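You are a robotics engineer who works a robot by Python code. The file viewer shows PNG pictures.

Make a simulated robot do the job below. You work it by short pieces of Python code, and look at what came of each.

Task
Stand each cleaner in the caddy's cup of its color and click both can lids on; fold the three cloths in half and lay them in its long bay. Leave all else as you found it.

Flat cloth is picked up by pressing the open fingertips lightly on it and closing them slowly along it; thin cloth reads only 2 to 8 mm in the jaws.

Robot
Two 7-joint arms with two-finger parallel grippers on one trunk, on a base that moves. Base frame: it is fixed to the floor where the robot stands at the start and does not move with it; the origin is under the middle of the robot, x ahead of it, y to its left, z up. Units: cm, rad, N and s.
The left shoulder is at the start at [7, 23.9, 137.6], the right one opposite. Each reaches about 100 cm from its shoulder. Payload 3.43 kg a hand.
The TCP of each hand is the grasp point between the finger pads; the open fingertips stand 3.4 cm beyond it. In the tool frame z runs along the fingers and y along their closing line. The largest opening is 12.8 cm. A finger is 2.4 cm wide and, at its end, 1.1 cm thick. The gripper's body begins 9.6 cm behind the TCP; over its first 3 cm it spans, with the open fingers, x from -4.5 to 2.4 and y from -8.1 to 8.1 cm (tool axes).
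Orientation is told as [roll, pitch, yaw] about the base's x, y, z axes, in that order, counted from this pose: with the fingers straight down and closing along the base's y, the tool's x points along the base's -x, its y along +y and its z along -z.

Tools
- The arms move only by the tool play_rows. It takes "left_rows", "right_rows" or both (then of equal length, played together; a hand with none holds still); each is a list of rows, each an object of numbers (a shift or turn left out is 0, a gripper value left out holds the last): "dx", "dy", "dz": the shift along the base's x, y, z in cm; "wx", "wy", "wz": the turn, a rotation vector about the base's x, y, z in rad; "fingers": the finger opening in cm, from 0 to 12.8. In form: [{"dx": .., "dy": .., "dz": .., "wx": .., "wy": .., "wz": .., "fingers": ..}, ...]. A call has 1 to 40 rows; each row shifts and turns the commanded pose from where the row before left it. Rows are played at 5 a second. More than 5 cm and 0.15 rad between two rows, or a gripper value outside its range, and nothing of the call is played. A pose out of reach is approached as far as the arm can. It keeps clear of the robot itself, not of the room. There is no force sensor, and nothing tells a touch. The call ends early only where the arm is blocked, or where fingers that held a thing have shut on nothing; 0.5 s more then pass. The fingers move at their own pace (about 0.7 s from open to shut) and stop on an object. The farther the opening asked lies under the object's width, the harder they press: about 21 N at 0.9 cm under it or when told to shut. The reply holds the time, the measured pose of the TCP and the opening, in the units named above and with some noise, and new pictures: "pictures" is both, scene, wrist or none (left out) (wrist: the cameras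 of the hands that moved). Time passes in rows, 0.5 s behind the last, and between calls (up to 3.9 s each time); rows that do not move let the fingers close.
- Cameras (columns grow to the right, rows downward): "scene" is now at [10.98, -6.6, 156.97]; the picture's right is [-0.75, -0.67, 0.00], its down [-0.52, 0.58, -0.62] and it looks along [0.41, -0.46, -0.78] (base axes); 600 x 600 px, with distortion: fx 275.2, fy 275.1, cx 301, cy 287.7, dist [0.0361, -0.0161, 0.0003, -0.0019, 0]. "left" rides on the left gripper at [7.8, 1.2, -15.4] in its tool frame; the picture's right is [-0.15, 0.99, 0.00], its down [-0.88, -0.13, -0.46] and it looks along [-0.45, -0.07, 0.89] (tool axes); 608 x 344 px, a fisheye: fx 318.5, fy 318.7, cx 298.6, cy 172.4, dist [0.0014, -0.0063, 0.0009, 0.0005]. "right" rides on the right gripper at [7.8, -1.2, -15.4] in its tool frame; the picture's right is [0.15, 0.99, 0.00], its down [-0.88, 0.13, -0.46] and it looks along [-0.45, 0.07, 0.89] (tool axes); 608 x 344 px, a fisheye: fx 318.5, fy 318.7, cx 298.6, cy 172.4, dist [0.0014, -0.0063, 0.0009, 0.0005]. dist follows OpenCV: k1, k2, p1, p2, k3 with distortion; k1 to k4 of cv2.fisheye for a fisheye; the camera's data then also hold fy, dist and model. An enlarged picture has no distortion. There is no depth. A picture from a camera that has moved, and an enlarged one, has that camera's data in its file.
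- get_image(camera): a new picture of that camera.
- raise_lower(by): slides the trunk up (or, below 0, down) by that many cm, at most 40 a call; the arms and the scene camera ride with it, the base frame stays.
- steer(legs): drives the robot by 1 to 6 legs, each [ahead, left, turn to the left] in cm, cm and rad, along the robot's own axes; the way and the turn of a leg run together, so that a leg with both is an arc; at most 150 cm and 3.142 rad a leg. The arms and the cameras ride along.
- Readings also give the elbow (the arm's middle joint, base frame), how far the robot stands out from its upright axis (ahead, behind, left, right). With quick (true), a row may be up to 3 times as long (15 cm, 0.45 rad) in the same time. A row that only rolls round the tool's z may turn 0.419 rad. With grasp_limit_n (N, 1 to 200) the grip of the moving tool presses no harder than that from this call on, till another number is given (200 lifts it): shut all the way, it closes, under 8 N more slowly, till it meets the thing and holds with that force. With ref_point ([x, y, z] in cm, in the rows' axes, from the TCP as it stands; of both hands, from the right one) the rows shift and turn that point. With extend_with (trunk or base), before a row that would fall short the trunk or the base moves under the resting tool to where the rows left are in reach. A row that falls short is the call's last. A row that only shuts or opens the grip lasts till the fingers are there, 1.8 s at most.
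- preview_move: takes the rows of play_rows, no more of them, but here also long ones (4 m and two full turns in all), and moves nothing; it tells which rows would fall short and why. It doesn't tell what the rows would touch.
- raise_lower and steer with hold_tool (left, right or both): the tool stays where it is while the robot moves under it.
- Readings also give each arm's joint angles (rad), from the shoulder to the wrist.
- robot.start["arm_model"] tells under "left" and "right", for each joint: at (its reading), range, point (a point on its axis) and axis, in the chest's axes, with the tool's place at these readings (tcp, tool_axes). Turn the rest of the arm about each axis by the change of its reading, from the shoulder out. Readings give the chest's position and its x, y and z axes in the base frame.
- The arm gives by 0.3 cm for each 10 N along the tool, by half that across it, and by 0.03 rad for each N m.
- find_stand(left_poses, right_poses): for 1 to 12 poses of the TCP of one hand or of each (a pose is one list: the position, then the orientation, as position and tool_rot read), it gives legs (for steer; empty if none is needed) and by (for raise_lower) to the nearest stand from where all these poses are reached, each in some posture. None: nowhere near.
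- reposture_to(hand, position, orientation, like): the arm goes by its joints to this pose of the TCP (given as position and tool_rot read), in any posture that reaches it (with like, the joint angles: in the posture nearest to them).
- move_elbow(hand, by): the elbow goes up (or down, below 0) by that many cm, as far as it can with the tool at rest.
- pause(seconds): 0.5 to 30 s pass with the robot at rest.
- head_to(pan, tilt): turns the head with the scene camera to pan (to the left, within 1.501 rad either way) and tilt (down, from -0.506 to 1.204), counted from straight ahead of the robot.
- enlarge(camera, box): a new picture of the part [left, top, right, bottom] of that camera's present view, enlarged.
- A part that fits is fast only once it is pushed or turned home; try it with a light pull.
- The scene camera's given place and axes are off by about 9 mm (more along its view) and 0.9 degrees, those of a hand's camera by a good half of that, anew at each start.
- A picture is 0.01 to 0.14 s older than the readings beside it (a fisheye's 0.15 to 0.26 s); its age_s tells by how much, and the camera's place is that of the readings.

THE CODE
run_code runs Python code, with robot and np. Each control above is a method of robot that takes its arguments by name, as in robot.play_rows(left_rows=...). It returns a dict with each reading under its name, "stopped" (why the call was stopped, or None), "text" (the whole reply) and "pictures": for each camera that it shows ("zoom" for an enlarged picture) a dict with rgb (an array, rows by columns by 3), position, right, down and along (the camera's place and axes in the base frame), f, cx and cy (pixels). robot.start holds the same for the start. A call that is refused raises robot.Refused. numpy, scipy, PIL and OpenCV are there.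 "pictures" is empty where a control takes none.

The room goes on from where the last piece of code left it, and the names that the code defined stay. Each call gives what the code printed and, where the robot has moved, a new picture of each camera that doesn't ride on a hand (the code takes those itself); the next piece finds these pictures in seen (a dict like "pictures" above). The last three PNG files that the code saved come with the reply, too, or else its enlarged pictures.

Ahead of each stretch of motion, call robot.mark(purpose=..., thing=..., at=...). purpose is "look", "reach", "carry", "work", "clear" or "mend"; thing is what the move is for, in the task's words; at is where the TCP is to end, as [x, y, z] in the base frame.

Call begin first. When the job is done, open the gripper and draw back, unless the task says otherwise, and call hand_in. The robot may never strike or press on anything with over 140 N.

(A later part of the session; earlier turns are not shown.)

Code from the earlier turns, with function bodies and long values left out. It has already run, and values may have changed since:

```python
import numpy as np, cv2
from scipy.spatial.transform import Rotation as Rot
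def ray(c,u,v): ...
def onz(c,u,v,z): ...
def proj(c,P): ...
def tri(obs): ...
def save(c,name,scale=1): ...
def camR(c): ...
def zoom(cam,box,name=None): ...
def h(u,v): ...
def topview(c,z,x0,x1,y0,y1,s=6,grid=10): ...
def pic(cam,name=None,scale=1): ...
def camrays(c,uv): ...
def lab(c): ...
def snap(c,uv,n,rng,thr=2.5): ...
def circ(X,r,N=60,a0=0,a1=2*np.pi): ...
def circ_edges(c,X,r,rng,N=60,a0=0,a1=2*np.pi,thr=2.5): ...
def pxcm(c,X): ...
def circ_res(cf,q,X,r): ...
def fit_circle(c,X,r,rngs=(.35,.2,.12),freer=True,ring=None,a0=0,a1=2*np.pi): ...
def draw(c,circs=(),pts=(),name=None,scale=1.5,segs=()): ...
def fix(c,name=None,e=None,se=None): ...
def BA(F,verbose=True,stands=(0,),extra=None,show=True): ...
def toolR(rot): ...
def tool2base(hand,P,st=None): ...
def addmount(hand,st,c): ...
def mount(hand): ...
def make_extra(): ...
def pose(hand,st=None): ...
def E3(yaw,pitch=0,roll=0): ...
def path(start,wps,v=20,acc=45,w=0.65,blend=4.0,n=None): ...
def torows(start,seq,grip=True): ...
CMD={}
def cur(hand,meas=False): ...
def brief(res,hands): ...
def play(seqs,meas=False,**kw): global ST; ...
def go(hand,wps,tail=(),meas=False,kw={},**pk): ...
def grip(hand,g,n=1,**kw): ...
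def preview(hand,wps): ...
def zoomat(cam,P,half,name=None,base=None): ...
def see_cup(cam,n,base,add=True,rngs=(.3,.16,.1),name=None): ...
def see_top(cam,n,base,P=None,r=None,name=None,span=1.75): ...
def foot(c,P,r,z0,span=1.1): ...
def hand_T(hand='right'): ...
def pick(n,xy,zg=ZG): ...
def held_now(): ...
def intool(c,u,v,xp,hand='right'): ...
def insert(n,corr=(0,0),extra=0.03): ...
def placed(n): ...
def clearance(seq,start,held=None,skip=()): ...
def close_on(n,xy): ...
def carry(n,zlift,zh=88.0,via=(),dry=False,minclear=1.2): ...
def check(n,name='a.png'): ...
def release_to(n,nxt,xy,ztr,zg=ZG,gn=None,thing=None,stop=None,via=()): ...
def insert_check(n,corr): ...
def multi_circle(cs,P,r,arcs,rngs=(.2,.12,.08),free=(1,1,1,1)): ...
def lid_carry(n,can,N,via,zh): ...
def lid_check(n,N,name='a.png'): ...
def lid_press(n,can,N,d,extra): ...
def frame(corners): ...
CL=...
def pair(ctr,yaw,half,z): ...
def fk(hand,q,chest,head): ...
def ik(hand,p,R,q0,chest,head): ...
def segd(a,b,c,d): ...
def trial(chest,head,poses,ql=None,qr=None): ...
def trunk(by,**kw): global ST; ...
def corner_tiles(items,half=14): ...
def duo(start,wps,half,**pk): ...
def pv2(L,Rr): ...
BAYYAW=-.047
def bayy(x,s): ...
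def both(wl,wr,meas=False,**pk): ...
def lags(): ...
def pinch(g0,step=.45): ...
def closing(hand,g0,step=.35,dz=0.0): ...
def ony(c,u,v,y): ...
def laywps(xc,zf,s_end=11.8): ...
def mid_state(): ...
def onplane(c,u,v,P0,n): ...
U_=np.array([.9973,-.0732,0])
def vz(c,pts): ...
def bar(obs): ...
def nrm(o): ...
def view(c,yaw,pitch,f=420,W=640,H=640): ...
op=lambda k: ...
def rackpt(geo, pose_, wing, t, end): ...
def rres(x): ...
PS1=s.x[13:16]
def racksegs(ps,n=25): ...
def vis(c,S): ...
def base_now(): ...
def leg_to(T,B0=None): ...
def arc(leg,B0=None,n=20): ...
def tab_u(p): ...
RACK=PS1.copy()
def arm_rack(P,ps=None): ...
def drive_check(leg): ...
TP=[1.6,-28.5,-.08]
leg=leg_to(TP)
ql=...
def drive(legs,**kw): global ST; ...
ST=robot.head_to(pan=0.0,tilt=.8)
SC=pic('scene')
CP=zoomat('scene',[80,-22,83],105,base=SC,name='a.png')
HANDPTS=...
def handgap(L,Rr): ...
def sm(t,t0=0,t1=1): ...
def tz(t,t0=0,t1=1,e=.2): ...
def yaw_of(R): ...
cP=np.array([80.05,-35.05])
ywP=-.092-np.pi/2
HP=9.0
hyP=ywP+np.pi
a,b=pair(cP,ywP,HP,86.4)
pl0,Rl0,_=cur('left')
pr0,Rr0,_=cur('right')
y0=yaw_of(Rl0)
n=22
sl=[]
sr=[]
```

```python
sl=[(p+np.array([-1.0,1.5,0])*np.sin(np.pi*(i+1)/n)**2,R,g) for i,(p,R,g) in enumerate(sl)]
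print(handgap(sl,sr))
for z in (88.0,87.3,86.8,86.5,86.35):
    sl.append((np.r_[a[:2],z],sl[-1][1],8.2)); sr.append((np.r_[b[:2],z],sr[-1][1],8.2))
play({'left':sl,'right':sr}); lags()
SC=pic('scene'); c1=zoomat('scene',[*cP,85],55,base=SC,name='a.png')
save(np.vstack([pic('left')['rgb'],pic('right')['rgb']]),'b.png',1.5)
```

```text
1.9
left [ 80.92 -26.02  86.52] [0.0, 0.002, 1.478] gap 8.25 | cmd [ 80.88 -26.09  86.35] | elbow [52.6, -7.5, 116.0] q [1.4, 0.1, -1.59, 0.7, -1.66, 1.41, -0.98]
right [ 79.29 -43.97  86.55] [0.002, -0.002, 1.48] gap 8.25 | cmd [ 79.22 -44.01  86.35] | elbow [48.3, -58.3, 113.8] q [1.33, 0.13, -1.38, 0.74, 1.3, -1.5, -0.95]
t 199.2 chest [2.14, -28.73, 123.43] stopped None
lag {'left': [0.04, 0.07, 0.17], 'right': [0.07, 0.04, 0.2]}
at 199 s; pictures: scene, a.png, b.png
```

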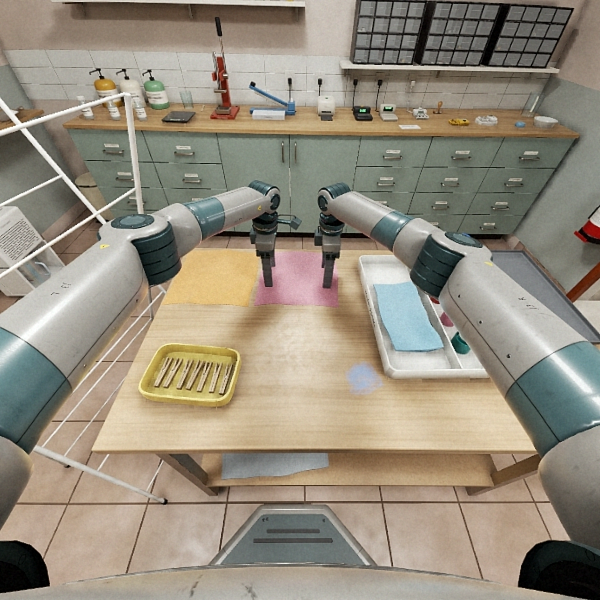

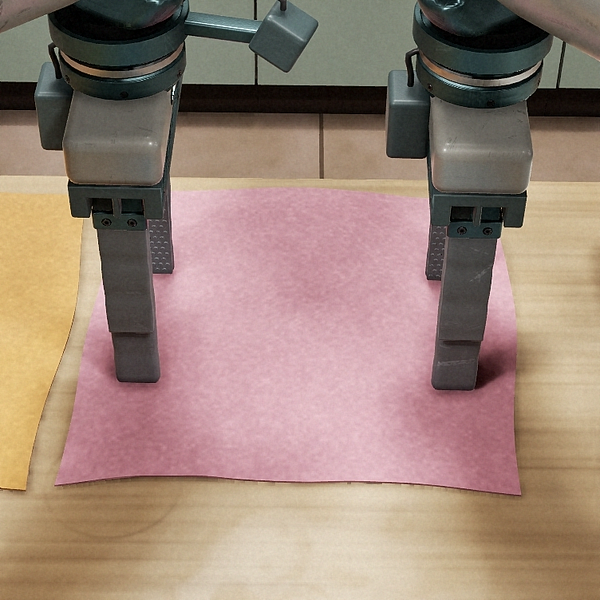

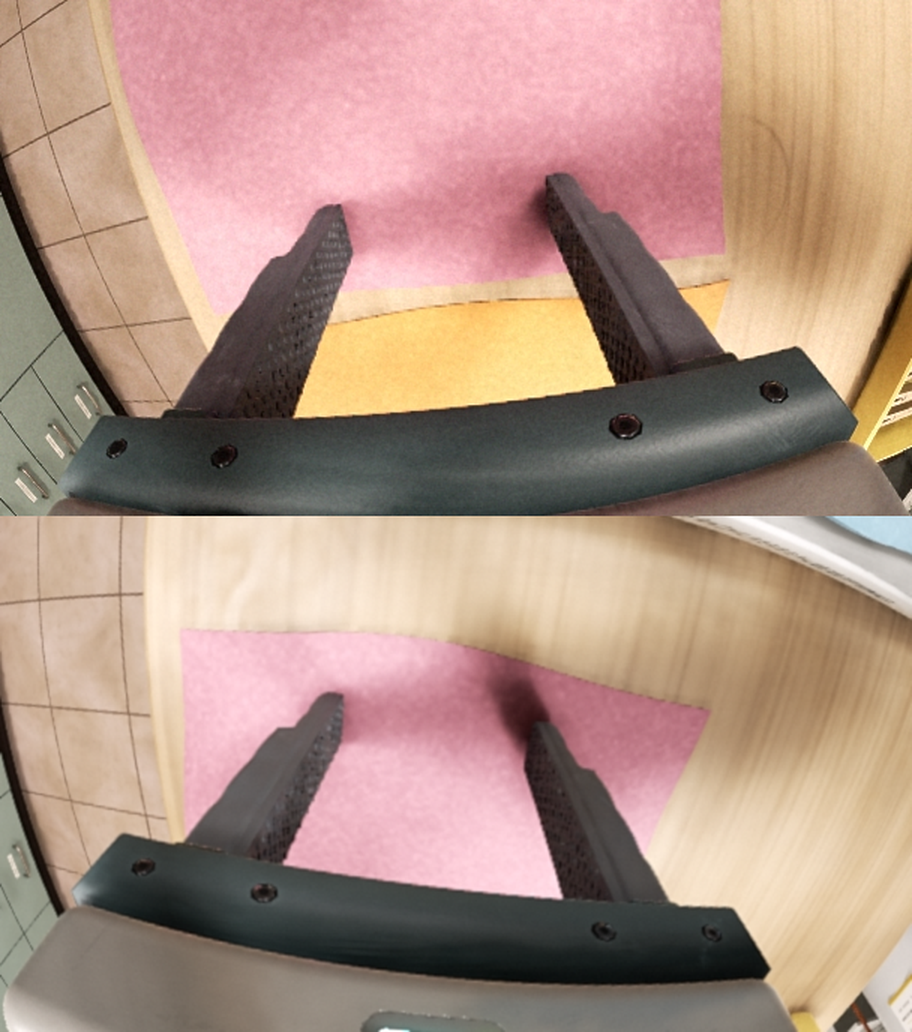

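```python
robot.mark(purpose='work',thing='pink cloth',at=[*map(float,b)])
gs=np.arange(7.8,4.3,-.42)
play({k:[(cur(k)[0]+[0,0,.004*(i+1)],cur(k)[1],float(g)) for i,g in enumerate(gs)] for k in('left','right')}); lags()
SC=pic('scene'); c1=zoomat('scene',[*cP,85],55,base=SC,name='a.png')
save(np.vstack([pic('left')['rgb'],pic('right')['rgb']]),'b.png',1.5)
```

```text
left [ 80.94 -26.1   86.51] [-0.002, -0.003, 1.475] gap 4.23 | cmd [ 80.88 -26.09  86.39] | elbow [52.5, -7.8, 116.0] q [1.4, 0.09, -1.59, 0.69, -1.66, 1.41, -0.99]
right [ 79.28 -43.96  86.55] [0.002, 0.0, 1.473] gap 4.42 | cmd [ 79.22 -44.01  86.39] | elbow [48.3, -58.2, 113.8] q [1.33, 0.12, -1.38, 0.74, 1.29, -1.5, -0.94]
t 212.2 chest [2.11, -28.73, 123.42] stopped None
lag {'left': [0.06, -0.01, 0.12], 'right': [0.06, 0.05, 0.16]}
at 212 s; pictures: scene, a.png, b.png
```

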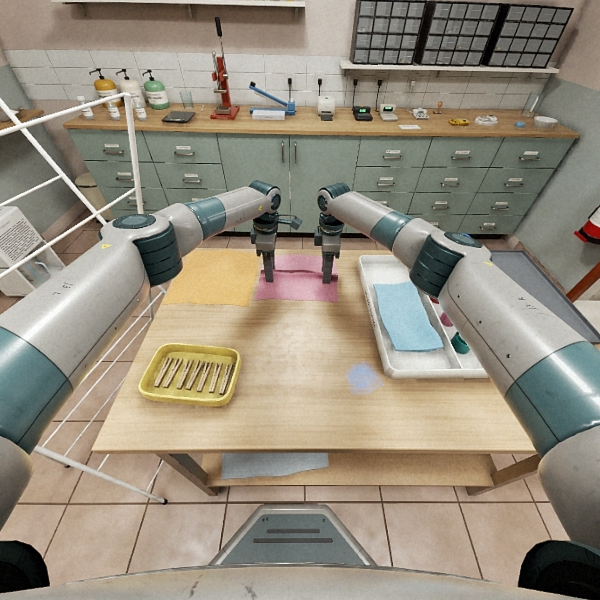

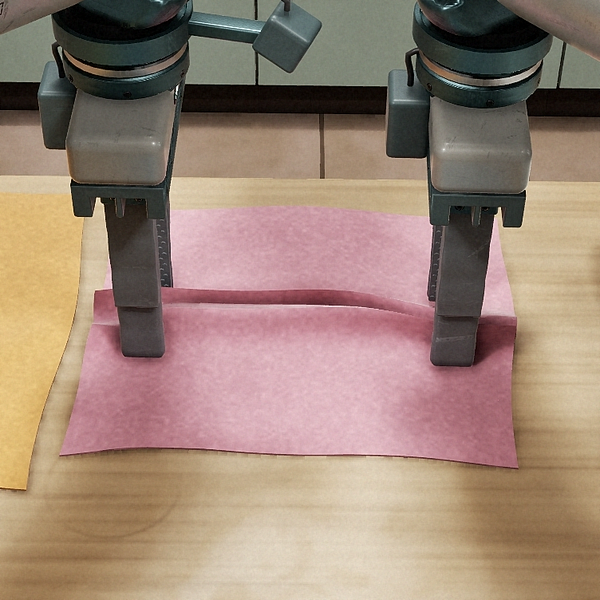

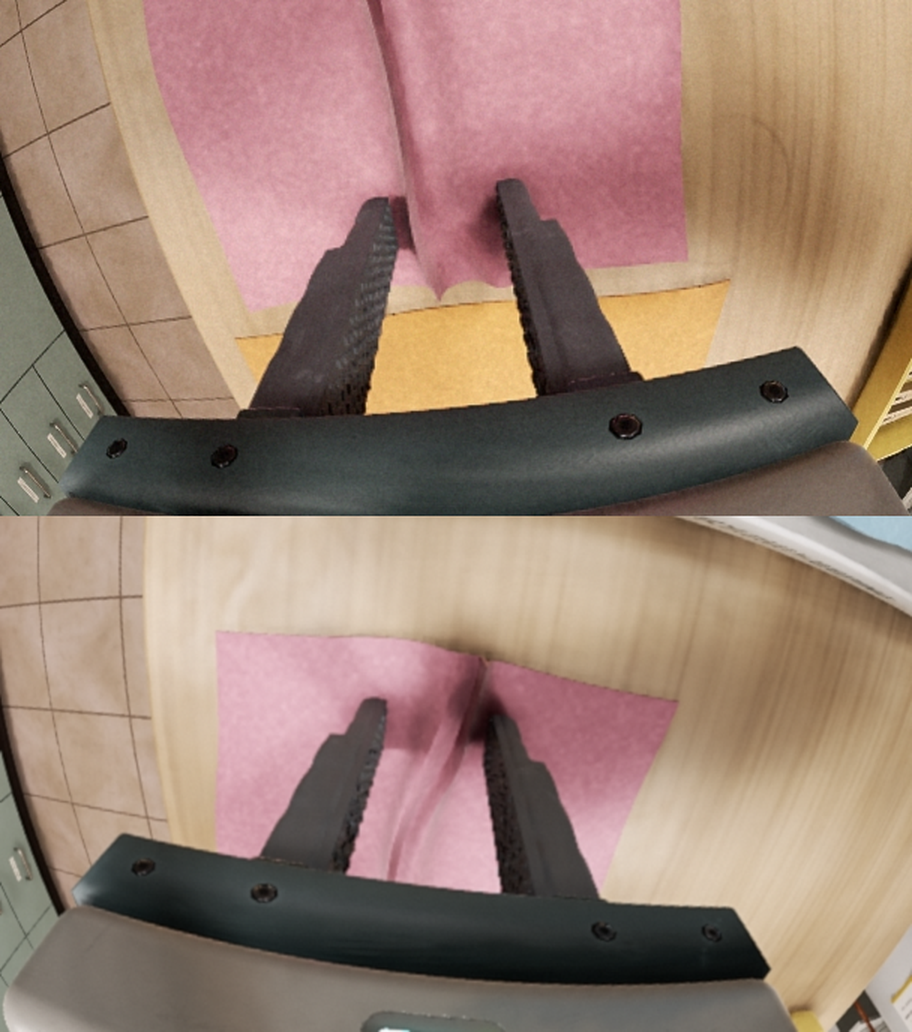

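```python
gs=[3.9,3.45,3.0,2.55,2.1,1.65,1.2,.6,0,0]; dz=[.004,.008,.012,.016,.02,.025,.03,.05,.1,.11]
play({k:[(cur(k)[0]+[0,0,z],cur(k)[1],float(g)) for z,g in zip(dz,gs)] for k in('left','right')}); lags()
SC=pic('scene'); c1=zoomat('scene',[*cP,85],55,base=SC,name='a.png')
save(np.vstack([pic('left')['rgb'],pic('right')['rgb']]),'b.png',1.5)
```

```text
left [ 80.98 -26.14  86.52] [0.003, -0.003, 1.475] gap 0.35 | cmd [ 80.88 -26.09  86.5 ] | elbow [52.5, -8.0, 116.0] q [1.4, 0.09, -1.59, 0.68, -1.66, 1.42, -0.99]
right [ 79.26 -43.92  86.57] [-0.002, 0.0, 1.473] gap 0.32 | cmd [ 79.22 -44.01  86.5 ] | elbow [48.3, -58.4, 113.8] q [1.33, 0.13, -1.38, 0.75, 1.29, -1.5, -0.93]
t 220.5 chest [2.19, -28.72, 123.41] stopped None
lag {'left': [0.1, -0.05, 0.02], 'right': [0.04, 0.09, 0.07]}
at 221 s; pictures: scene, a.png, b.png
```

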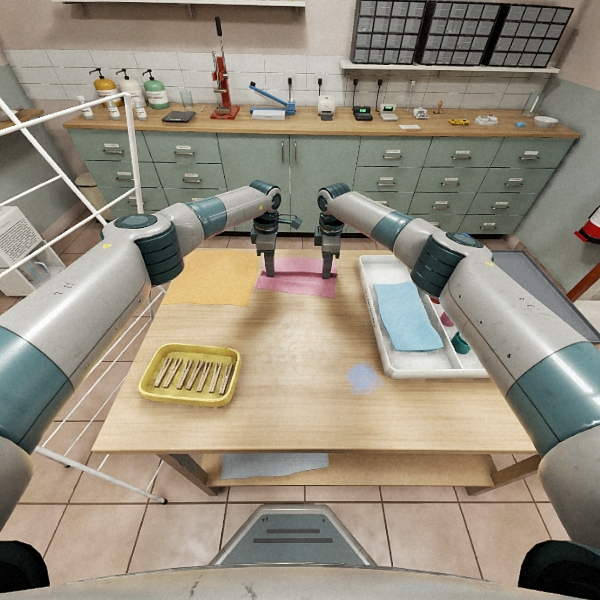

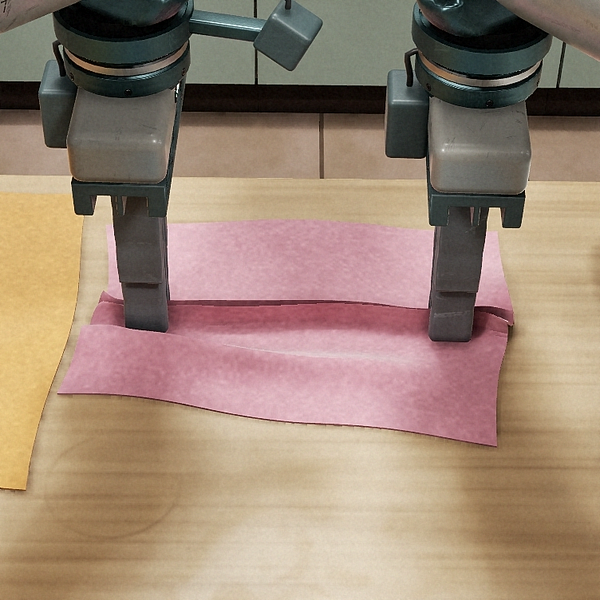

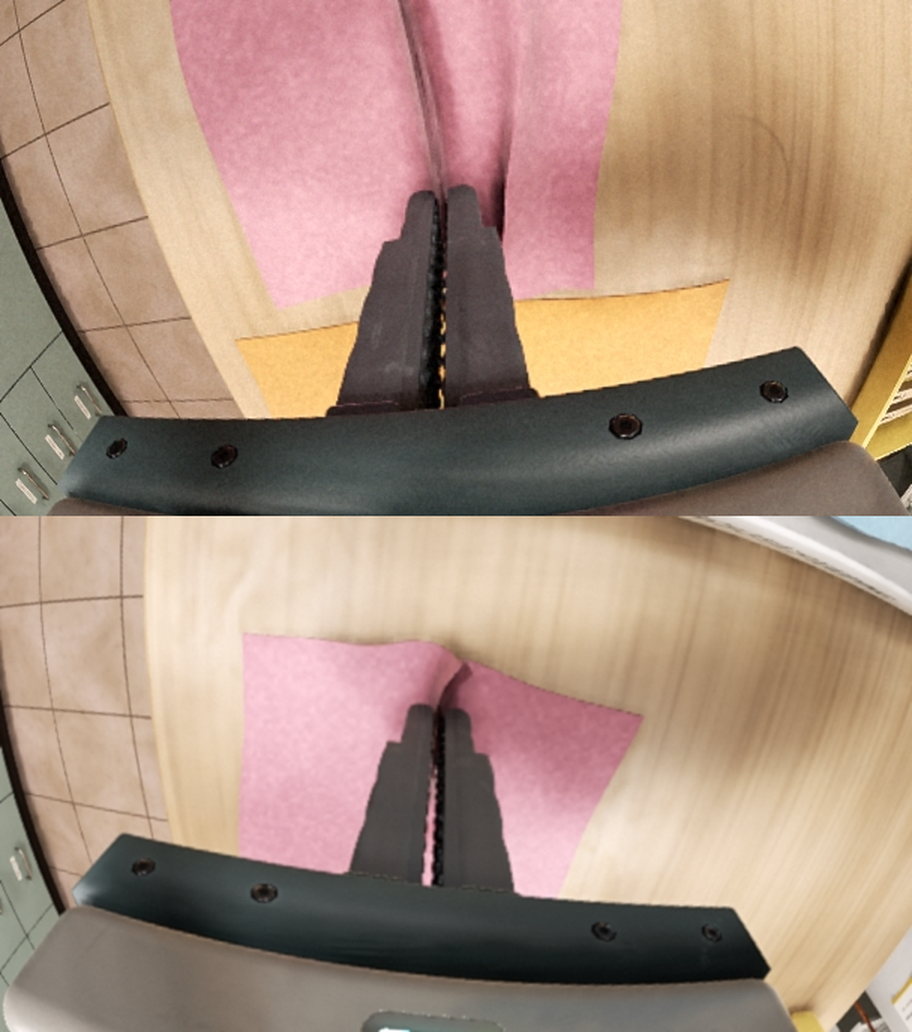

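```python
def duo2(wps,half,flip=np.pi,**pk):
    m=mid_state(); L,Rr=duo(m,wps,half,**pk); F_=E3(flip)
    return [(p,R*F_,g) for p,R,g in L],[(p,R*F_,g) for p,R,g in Rr]
m=mid_state(); print(m[0],yaw_of(m[1]))
TB=np.array([-2.0,-64.0,.25]); legB=leg_to(TB); B0_=base_now()
def ride(P,yaw,Bfrom,Bto):
    th=Bto[2]-Bfrom[2]; c,s=np.cos(th),np.sin(th); d=np.array(P[:2])-Bfrom[:2]
    return np.r_[Bto[:2]+[c*d[0]-s*d[1],s*d[0]+c*d[1]],P[2]],yaw+th
Pw,yw_=ride([62,bayy(62,-6),102.5],BAYYAW,TB,B0_); print(legB,Pw,yw_)
L,Rr=duo2([dict(p=[m[0][0]-.5,m[0][1],101],v=8,b=3.5),dict(p=Pw,R=E3(yw_),v=14)],HP,acc=25,w=.55)
print(len(L),pv2(L,Rr))
ql,qr=trial([2.16,-28.8,123.4],-.072,[(L[i][0],Rr[i][0],L[i][1]) for i in range(5,len(L),4)]+[(L[-1][0],Rr[-1][0],L[-1][1])])
print(arm_rack(fk('left',ql,np.array([2.16,-28.8,123.4]),-.072)[0]))
a2,b2=pair(np.array([62,bayy(62,12)]),BAYYAW,HP,89.5)
trial([*TB[:2],123.4],TB[2],[(a2,b2,E3(BAYYAW+np.pi))],ql,qr);None
```

```text
[ 80.05 -35.05  86.5 ] -1.6627963267948969
[-6.858658803393047, -35.418961363723525, 0.3232667936828946] [ 67.28 -33.96 102.5 ] -0.3702667936828946
23 every row is in reach
L [ 1.5   0.13 -1.57  0.78 -1.62  1.52 -0.93] e0.00 [ 53.  -6. 120.] R [ 1.42  0.17 -1.35  0.85  1.34 -1.62 -0.89] e0.00 [ 49. -60. 118.] fore-wrist 18.0 18.0
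L [ 1.57  0.16 -1.55  0.88 -1.59  1.59 -0.83] e0.00 [ 54.  -4. 123.] R [ 1.49  0.18 -1.34  0.87  1.37 -1.69 -0.92] e0.00 [ 49. -60. 121.] fore-wrist 18.0 18.0
L [ 1.58  0.3  -1.54  1.29 -1.57  1.61 -0.16] e0.01 [ 53.   2. 124.] R [ 1.51  0.17 -1.35  0.89  1.39 -1.69 -1.29] e0.00 [ 49. -60. 122.] fore-wrist 18.0 18.0
L [ 1.58  0.35 -1.53  1.57 -1.56  1.61  0.51] e0.00 [ 53.   4. 124.] R [ 1.51  0.15 -1.36  0.92  1.41 -1.7  -1.68] e0.00 [ 50. -59. 122.] fore-wrist 17.7 18.0
L [ 1.59  0.33 -1.53  1.73 -1.54  1.61  1.08] e0.00 [ 53.   3. 125.] R [ 1.52  0.13 -1.37  0.99  1.43 -1.7  -1.97] e0.00 [ 50. -58. 122.] fore-wrist 15.8 18.0
L [ 1.59  0.33 -1.53  1.74 -1.54  1.61  1.12] e0.00 [ 53.   3. 125.] R [ 1.52  0.13 -1.37  1.    1.43 -1.7  -1.99] e0.00 [ 50. -58. 122.] fore-wrist 15.7 18.0
7.0
L [ 1.41 -0.08 -1.66  1.45 -1.72  1.48  1.24] e0.00 [ 41. -35. 117.] R [ 1.32  0.53 -1.41  1.34  1.36 -1.55 -2.05] e0.00 [ 51. -94. 115.] fore-wrist 15.1 18.0
at 221 s; pictures: scene
```

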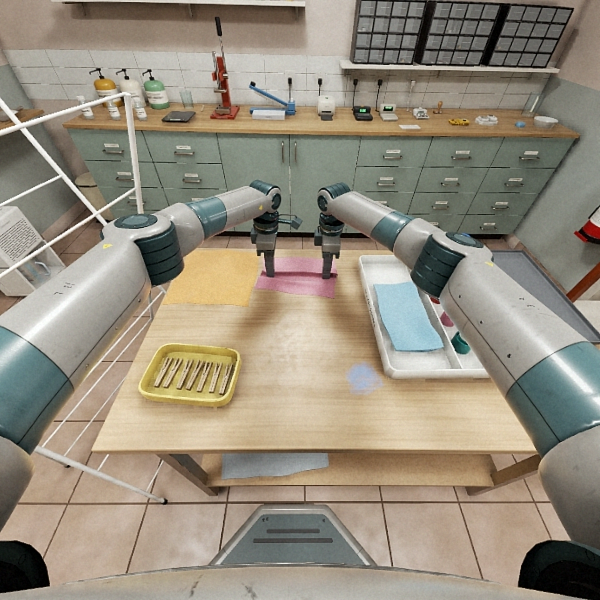

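```python
robot.mark(purpose='work',thing='pink cloth',at=[77.0,-45.0,101.5])
L,Rr=duo2([dict(p=[m[0][0]-.5,m[0][1],99.5],v=8,b=3),dict(p=[77,-36,101.5],R=E3(ywP+.25),v=9)],HP,acc=25,w=.55)
play({'left':L,'right':Rr})
SC=pic('scene'); c1=zoomat('scene',[77,-36,94],50,base=SC,name='a.png')
BL=pic('left');BR=pic('right'); save(np.vstack([BL['rgb'],BR['rgb']]),'b.png',1.5)
```

```text
left [ 75.58 -27.07 101.38] [0.003, 0.002, 1.723] gap 0.35 | cmd [ 75.58 -27.11 101.5 ] | elbow [53.1, -1.2, 124.0] q [1.58, 0.25, -1.53, 1.13, -1.58, 1.61, -0.46]
right [ 78.45 -44.83 101.37] [0.0, -0.007, 1.721] gap 0.32 | cmd [ 78.42 -44.89 101.5 ] | elbow [48.8, -62.0, 121.9] q [1.52, 0.21, -1.37, 0.93, 1.42, -1.68, -1.09]
t 223.4 chest [2.24, -28.73, 123.35] stopped None
at 224 s; pictures: scene, a.png, b.png
```

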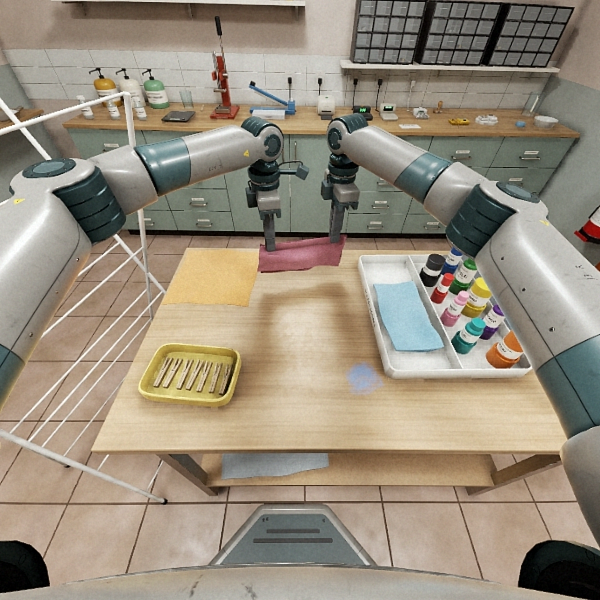

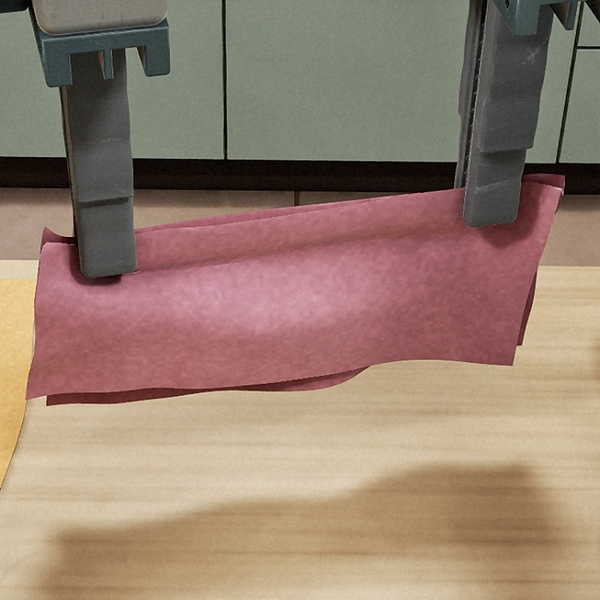

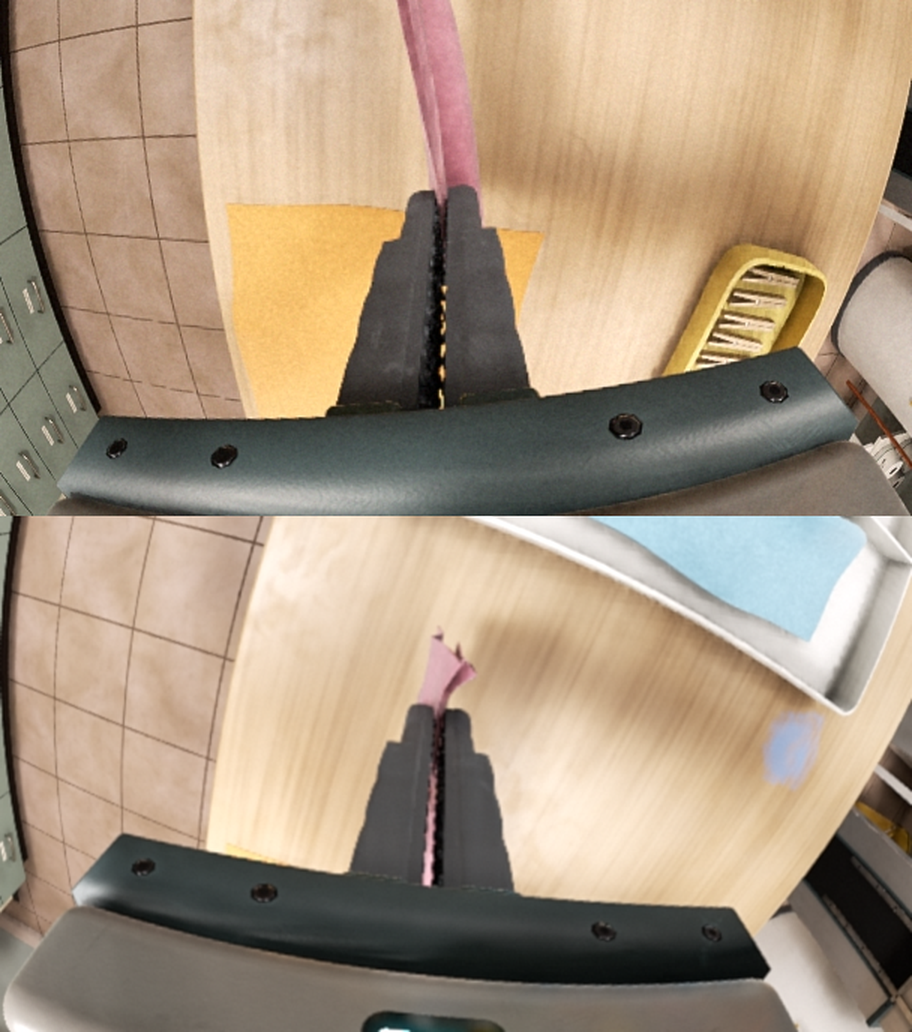

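```python
m=mid_state(); nrm_=m[1].apply([0,1,0])
for nm,uv in dict(cl=(27,399),cl2=(47,405),cr=(514,365),cr2=(524,344),mid=(270,388),tipl=(105,277),tipr=(490,226),topl=(45,228),topl2=(43,242),topr=(564,176),topr2=(562,190),topmid=(300,205)).items():
    print(nm,onplane(c1,*uv,m[0],nrm_))
c2=zoomat('scene',cur('left')[0]+[0,2,-3.5],16,base=SC); c3=zoomat('scene',cur('right')[0]+[0,-2,-3.5],16,base=SC)
save(np.hstack([c2['rgb'],c3['rgb']]),'a.png')
c4=zoom('right',[245,55,345,155]); c5=zoom('left',[235,10,365,140])
save(np.hstack([c4['rgb'],c5['rgb']]),'b.png')
```

```text
cl [ 74.89 -22.74  90.11]
cl2 [ 75.03 -23.64  89.54]
cr [ 78.82 -47.45  87.69]
cr2 [ 78.88 -47.82  89.05]
mid [ 76.78 -34.62  88.54]
tipl [ 75.55 -26.87  96.85]
tipr [ 78.45 -45.13  96.91]
topl [ 75.16 -24.42  99.98]
topl2 [ 75.13 -24.27  99.24]
topr [ 78.99 -48.47  99.28]
topr2 [ 78.99 -48.49  98.48]
topmid [ 76.98 -35.86  99.5 ]
at 225 s; pictures: a.png, b.png
```

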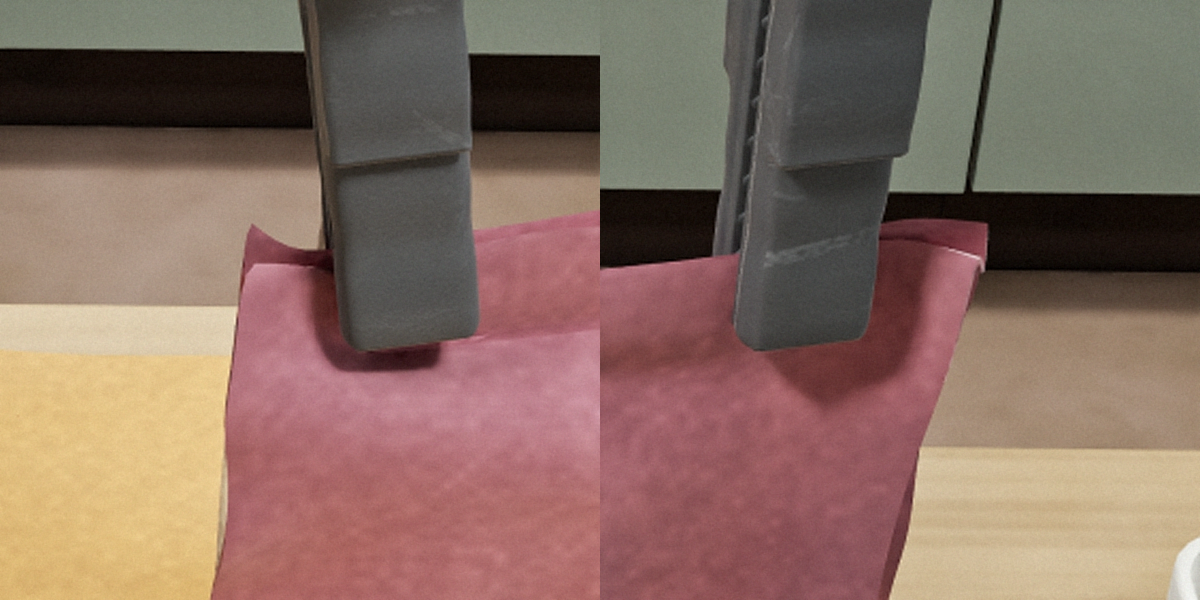

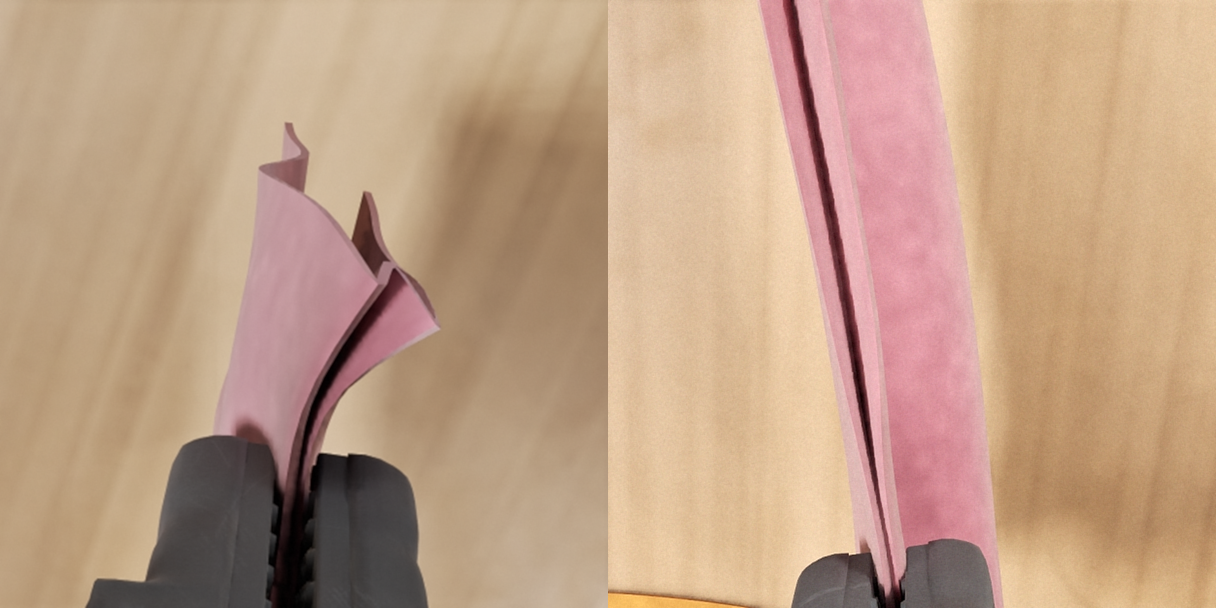

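```python
yl=-1.5; dvec=E3(yl).apply([0,1,0])[:2]; print(dvec)
E0=np.array([64.5,-38.8])
W=lambda s_,zt,**k:dict(p=[*(E0+dvec*s_),zt+3.4],**k)
L,Rr=duo2([W(10,91.8,R=E3(yl),v=9,b=2),W(4,86.8,v=7,b=2.5),W(0,84.0,v=5)],HP,acc=25)
print(pv2(L,Rr))
ql,qr=trial(np.array(ST['chest position']),-.072,[(L[i][0],Rr[i][0],L[i][1]) for i in (4,len(L)-1)]); print(arm_rack(fk('left',ql,np.array(ST['chest position']),-.072)[0]))
robot.mark(purpose='mend',thing='pink cloth',at=[*map(float,Rr[-1][0])])
play({'left':L,'right':Rr}); lags()
SC=pic('scene'); c1=zoomat('scene',[68,-39,85],60,base=SC,name='a.png')
c4=zoom('right',[200,20,420,240]); c5=zoom('left',[200,10,420,230])
save(np.hstack([c4['rgb'],c5['rgb']]),'b.png')
```

```text
[1.   0.07]
every row is in reach
L [ 1.5   0.22 -1.57  1.18 -1.63  1.53 -0.47] e0.00 [ 53.  -2. 120.] R [ 1.41  0.33 -1.39  1.14  1.38 -1.63 -0.93] e0.00 [ 47. -67. 118.] fore-wrist 18.0 18.0
L [ 1.38  0.3  -1.63  1.53 -1.74  1.46 -0.18] e0.00 [ 52.   2. 115.] R [ 1.26  0.51 -1.42  1.55  1.31 -1.56 -0.69] e0.00 [ 43. -73. 112.] fore-wrist 18.0 18.0
12.4
left [ 63.86 -29.88  87.31] [0.003, 0.0, 1.641] gap 0.35 | cmd [ 63.86 -29.82  87.4 ] | elbow [52.0, 1.7, 115.8] q [1.39, 0.31, -1.63, 1.54, -1.74, 1.45, -0.18]
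right [ 65.11 -47.79  87.35] [-0.002, -0.007, 1.641] gap 0.32 | cmd [ 65.14 -47.78  87.4 ] | elbow [42.7, -73.7, 112.2] q [1.26, 0.51, -1.42, 1.56, 1.3, -1.56, -0.68]
t 228.2 chest [2.16, -28.77, 123.43] stopped None
lag {'left': [-0.0, -0.06, -0.09], 'right': [-0.03, -0.01, -0.05]}
at 228 s; pictures: scene, a.png, b.png
```

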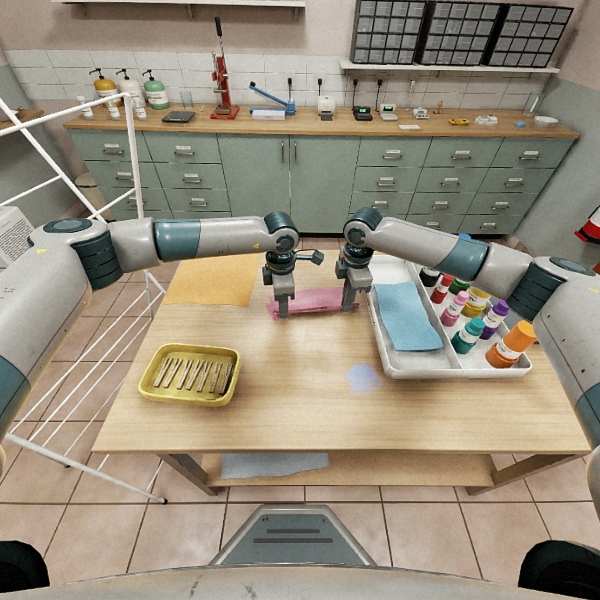

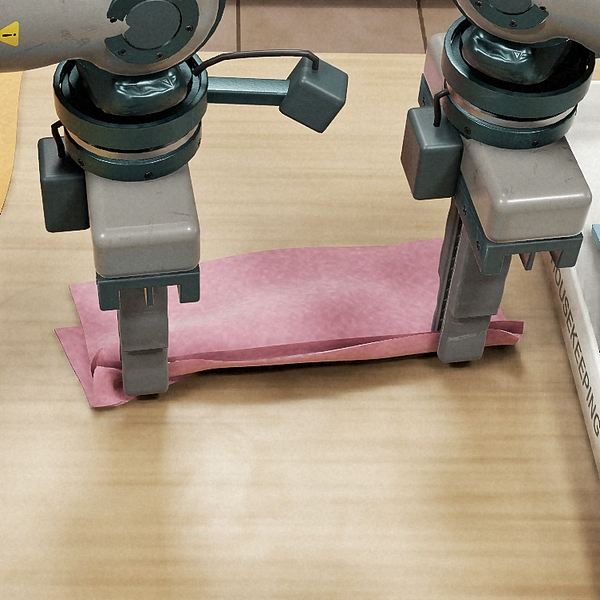

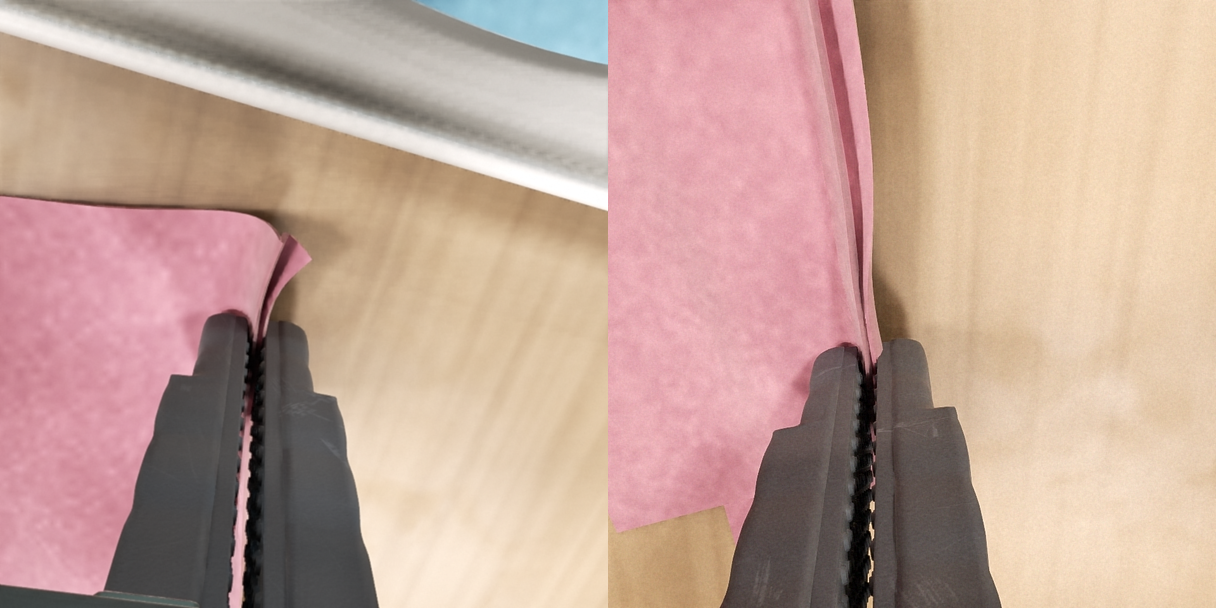

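```python
m=mid_state()
op=lambda k:[(cur(k)[0]+[0,0,.15*i],cur(k)[1],g) for i,g in ((1,2.5),(2,5),(3,6.5))]
L,Rr=duo((m[0]+[0,0,.45],m[1],6.5),[dict(p=m[0]+[0,0,4],v=6,b=1.5),dict(p=m[0]+[*(dvec*5),4.6],v=7)],HP,acc=25)
fl=lambda S:[(p,R*E3(np.pi),g) for p,R,g in S]
play({'left':op('left')+fl(L),'right':op('right')+fl(Rr)})
SC=pic('scene'); c1=zoomat('scene',[68,-39,85],60,base=SC,name='a.png')
BL=pic('left');BR=pic('right'); save(np.vstack([BL['rgb'],BR['rgb']]),'b.png',1.6)
save(np.hstack([topview(c1,83.3,52,82,-58,-20,s=16,grid=5),topview(BL,83.3,52,82,-58,-20,s=16,grid=5)]),'c.png')
```

```text
left [ 68.78 -29.49  91.93] [0.005, -0.002, 1.641] gap 6.52 | cmd [ 68.85 -29.47  92.  ] | elbow [52.6, 0.4, 118.5] q [1.46, 0.28, -1.59, 1.39, -1.67, 1.5, -0.32]
right [ 70.09 -47.43  91.87] [0.002, -0.003, 1.641] gap 6.5 | cmd [ 70.12 -47.42  92.  ] | elbow [45.0, -70.7, 114.9] q [1.34, 0.43, -1.38, 1.38, 1.35, -1.62, -0.79]
t 231.1 chest [2.19, -28.77, 123.43] stopped None
at 231 s; pictures: scene, a.png, b.png, c.png
```

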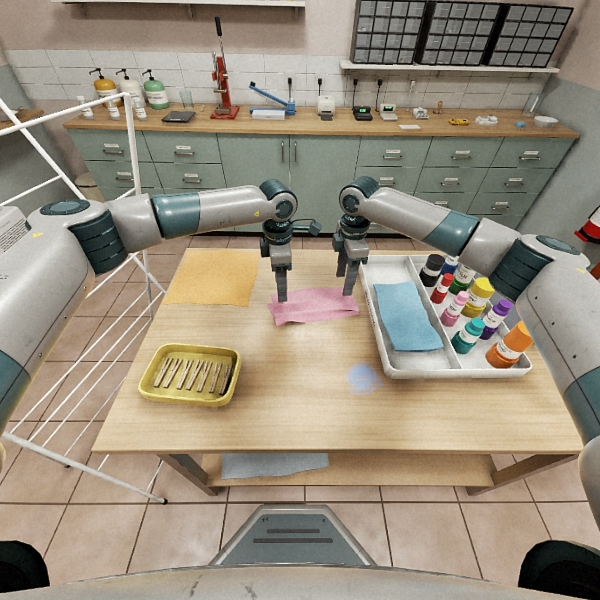

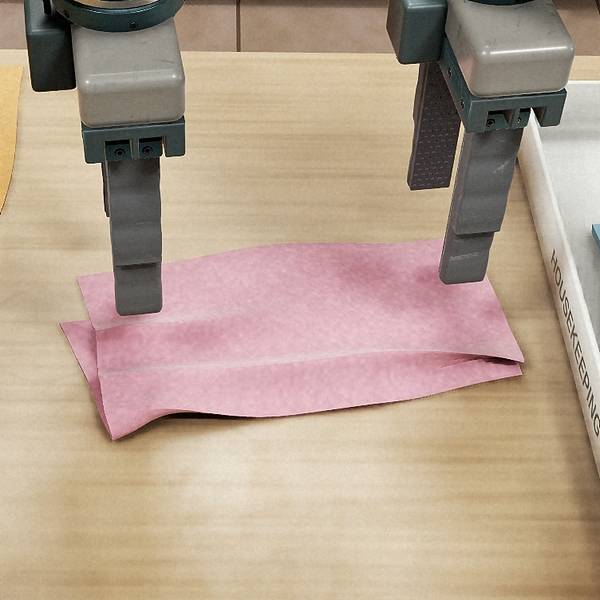

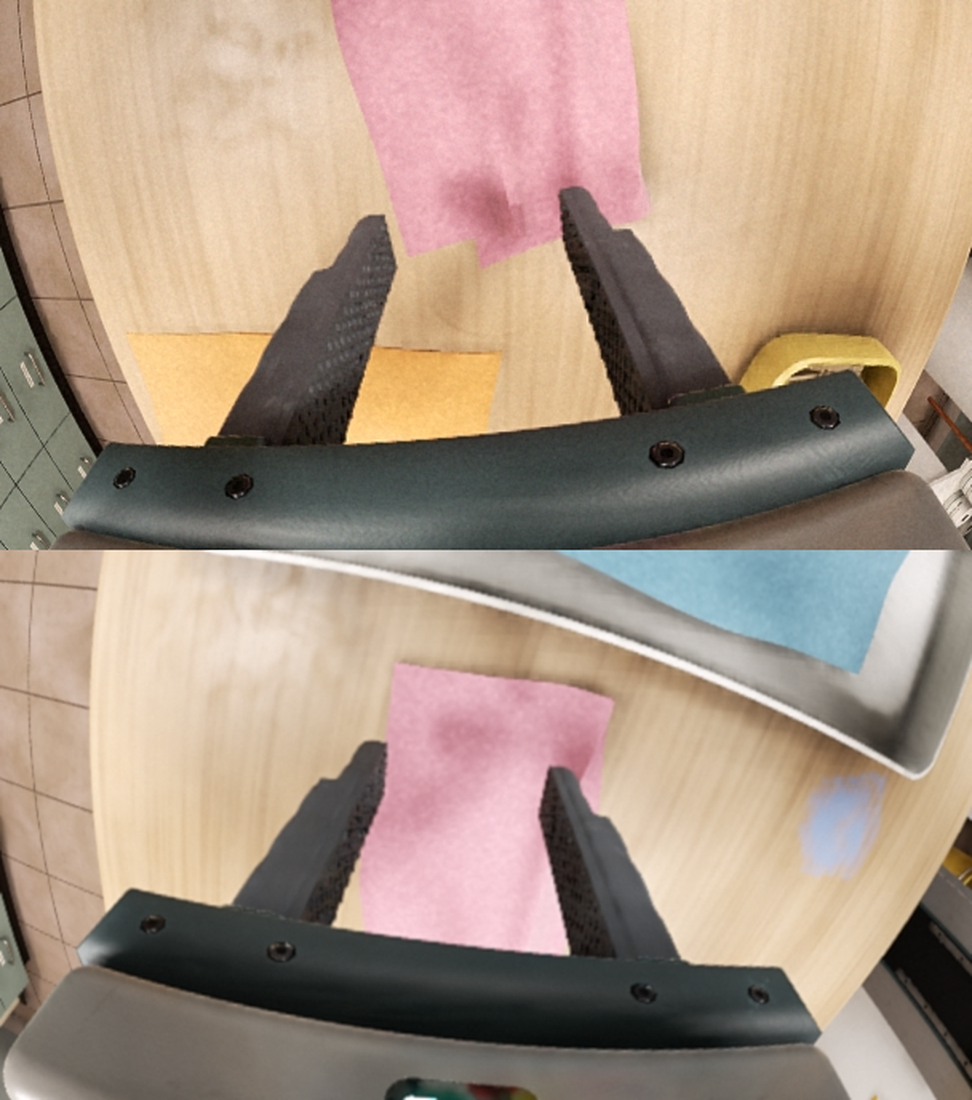

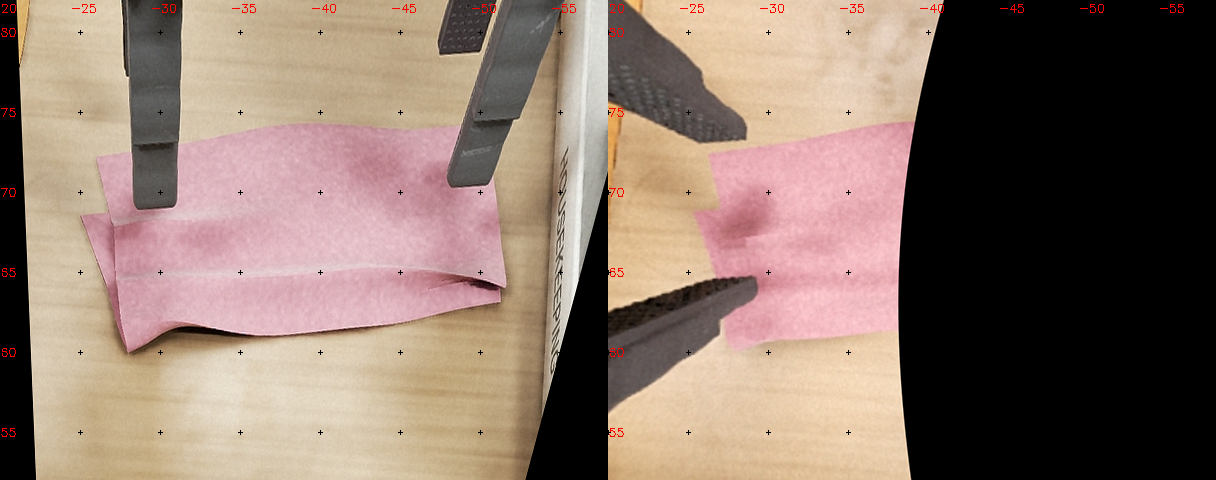

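```python
c2=zoomat('scene',[66,-27.5,83.5],22,base=SC); c3=zoomat('scene',[67,-49,83.5],22,base=SC)
save(np.hstack([c2['rgb'],c3['rgb']]),'a.png')
c4=zoom('left',[240,70,420,190]); c5=zoom('right',[230,50,400,190])
save(np.hstack([c4['rgb'],c5['rgb']]),'b.png')
save(np.hstack([topview(c4,83.3,56,78,-38,-20,s=28,grid=2),topview(c5,83.4,56,78,-56,-38,s=28,grid=2)]),'c.png')
```

```text
at 231 s; pictures: a.png, b.png, c.png
```

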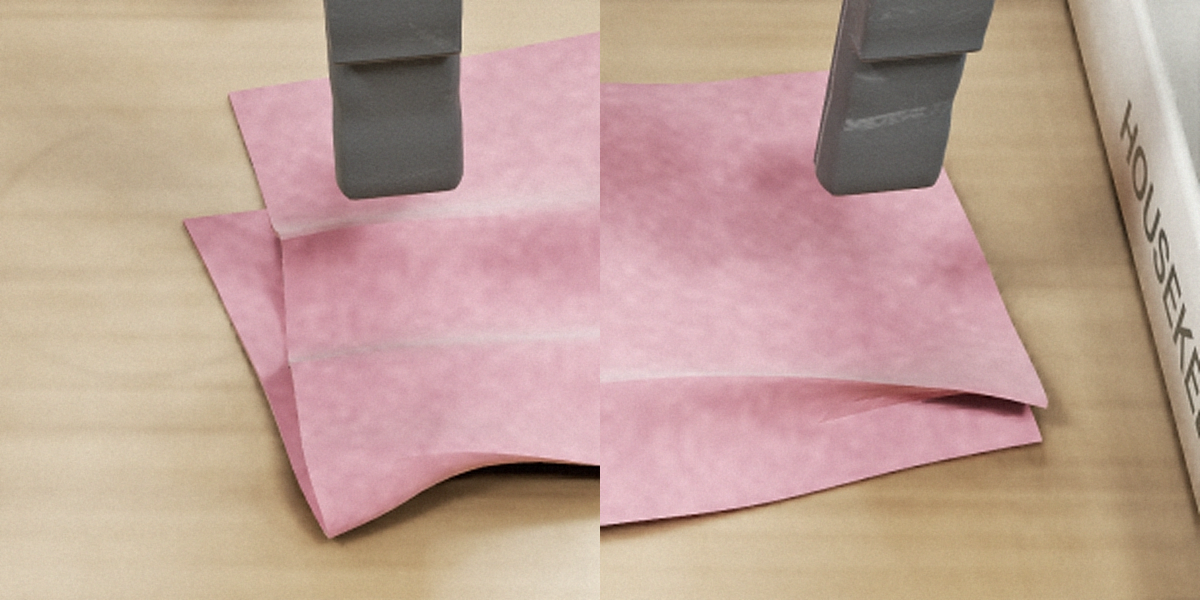

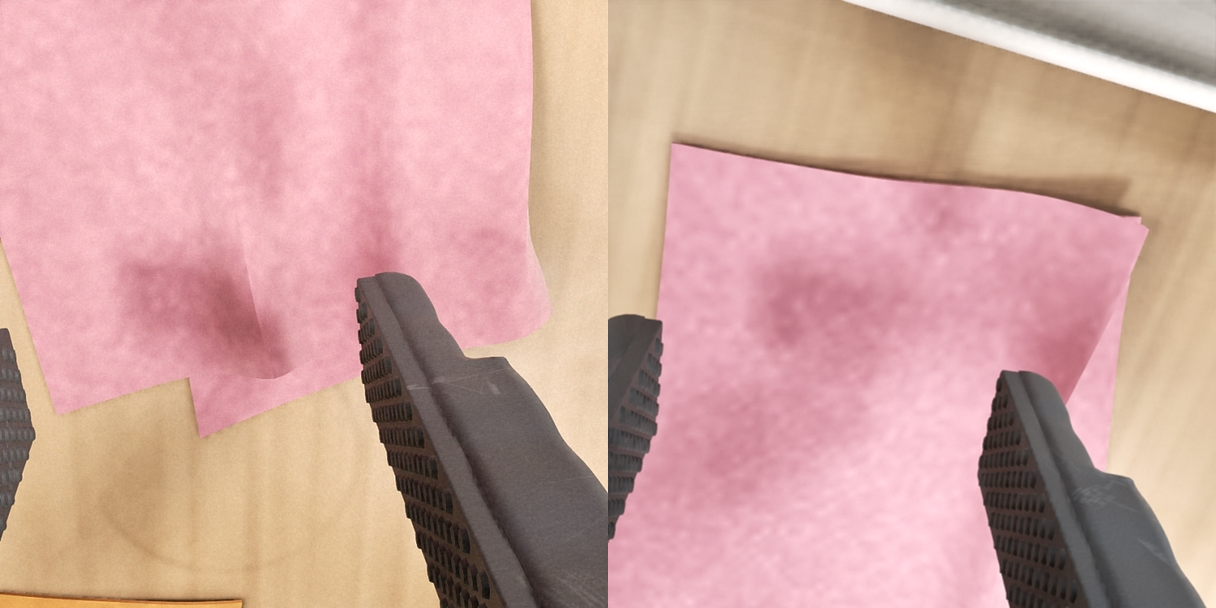

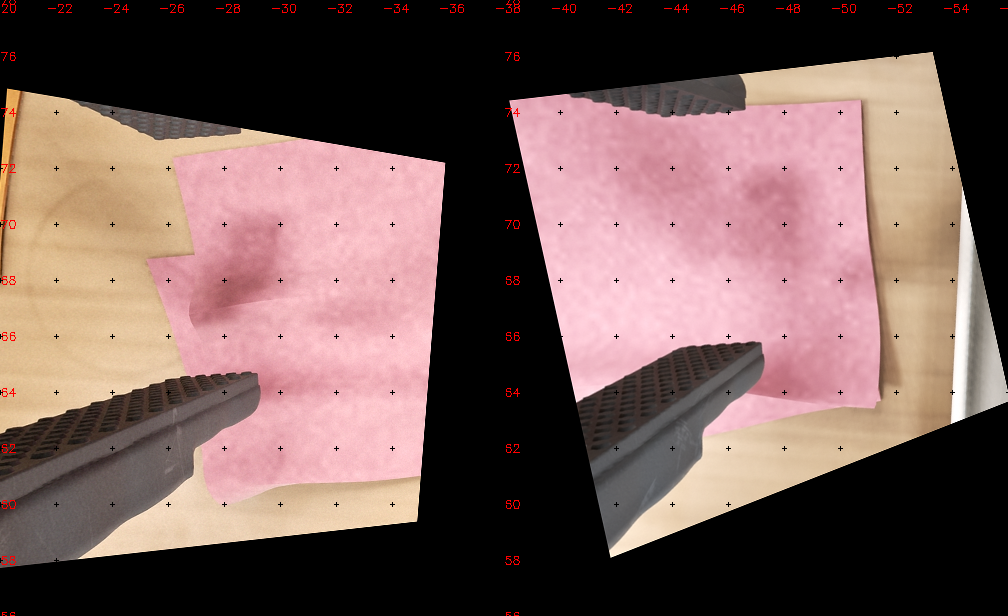

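```python
hy=yl+np.pi; Rh=E3(hy); axl=np.r_[-dvec[1],dvec[0],0]; Rt=Rot.from_rotvec(axl*.1)*Rh; D3=np.r_[dvec,0]
a=np.array([70.05,-29.7,86.72]); b=np.array([70.9,-47.7,86.72])
robot.mark(purpose='mend',thing='pink cloth',at=[*map(float,b+D3*4)])
both([dict(p=a+[0,0,1.5],R=Rt,g=4.4,v=7,b=.4),dict(p=a,v=3)],[dict(p=b+[0,0,1.5],R=Rh,g=4.4,v=7,b=.4),dict(p=b,v=3)]); lags()
SC=pic('scene'); c1=zoomat('scene',[68,-39,85],60,base=SC,name='a.png')
c4=zoom('left',[220,50,420,230]); c5=zoom('right',[200,40,400,220])
save(np.hstack([c4['rgb'],c5['rgb']]),'b.png')
```

```text
left [ 70.   -29.74  86.81] [0.094, -0.002, 1.639] gap 4.37 | cmd [ 70.05 -29.7   86.72] | elbow [52.4, -2.2, 115.5] q [1.38, 0.22, -1.6, 1.19, -1.64, 1.48, -0.46]
right [ 70.87 -47.76  86.69] [0.004, -0.005, 1.641] gap 4.4 | cmd [ 70.9  -47.7   86.72] | elbow [44.9, -69.8, 112.6] q [1.29, 0.4, -1.42, 1.3, 1.31, -1.53, -0.84]
t 233.4 chest [2.12, -28.76, 123.42] stopped None
lag {'left': [-0.05, -0.04, 0.09], 'right': [-0.03, -0.06, -0.03]}
at 233 s; pictures: scene, a.png, b.png
```

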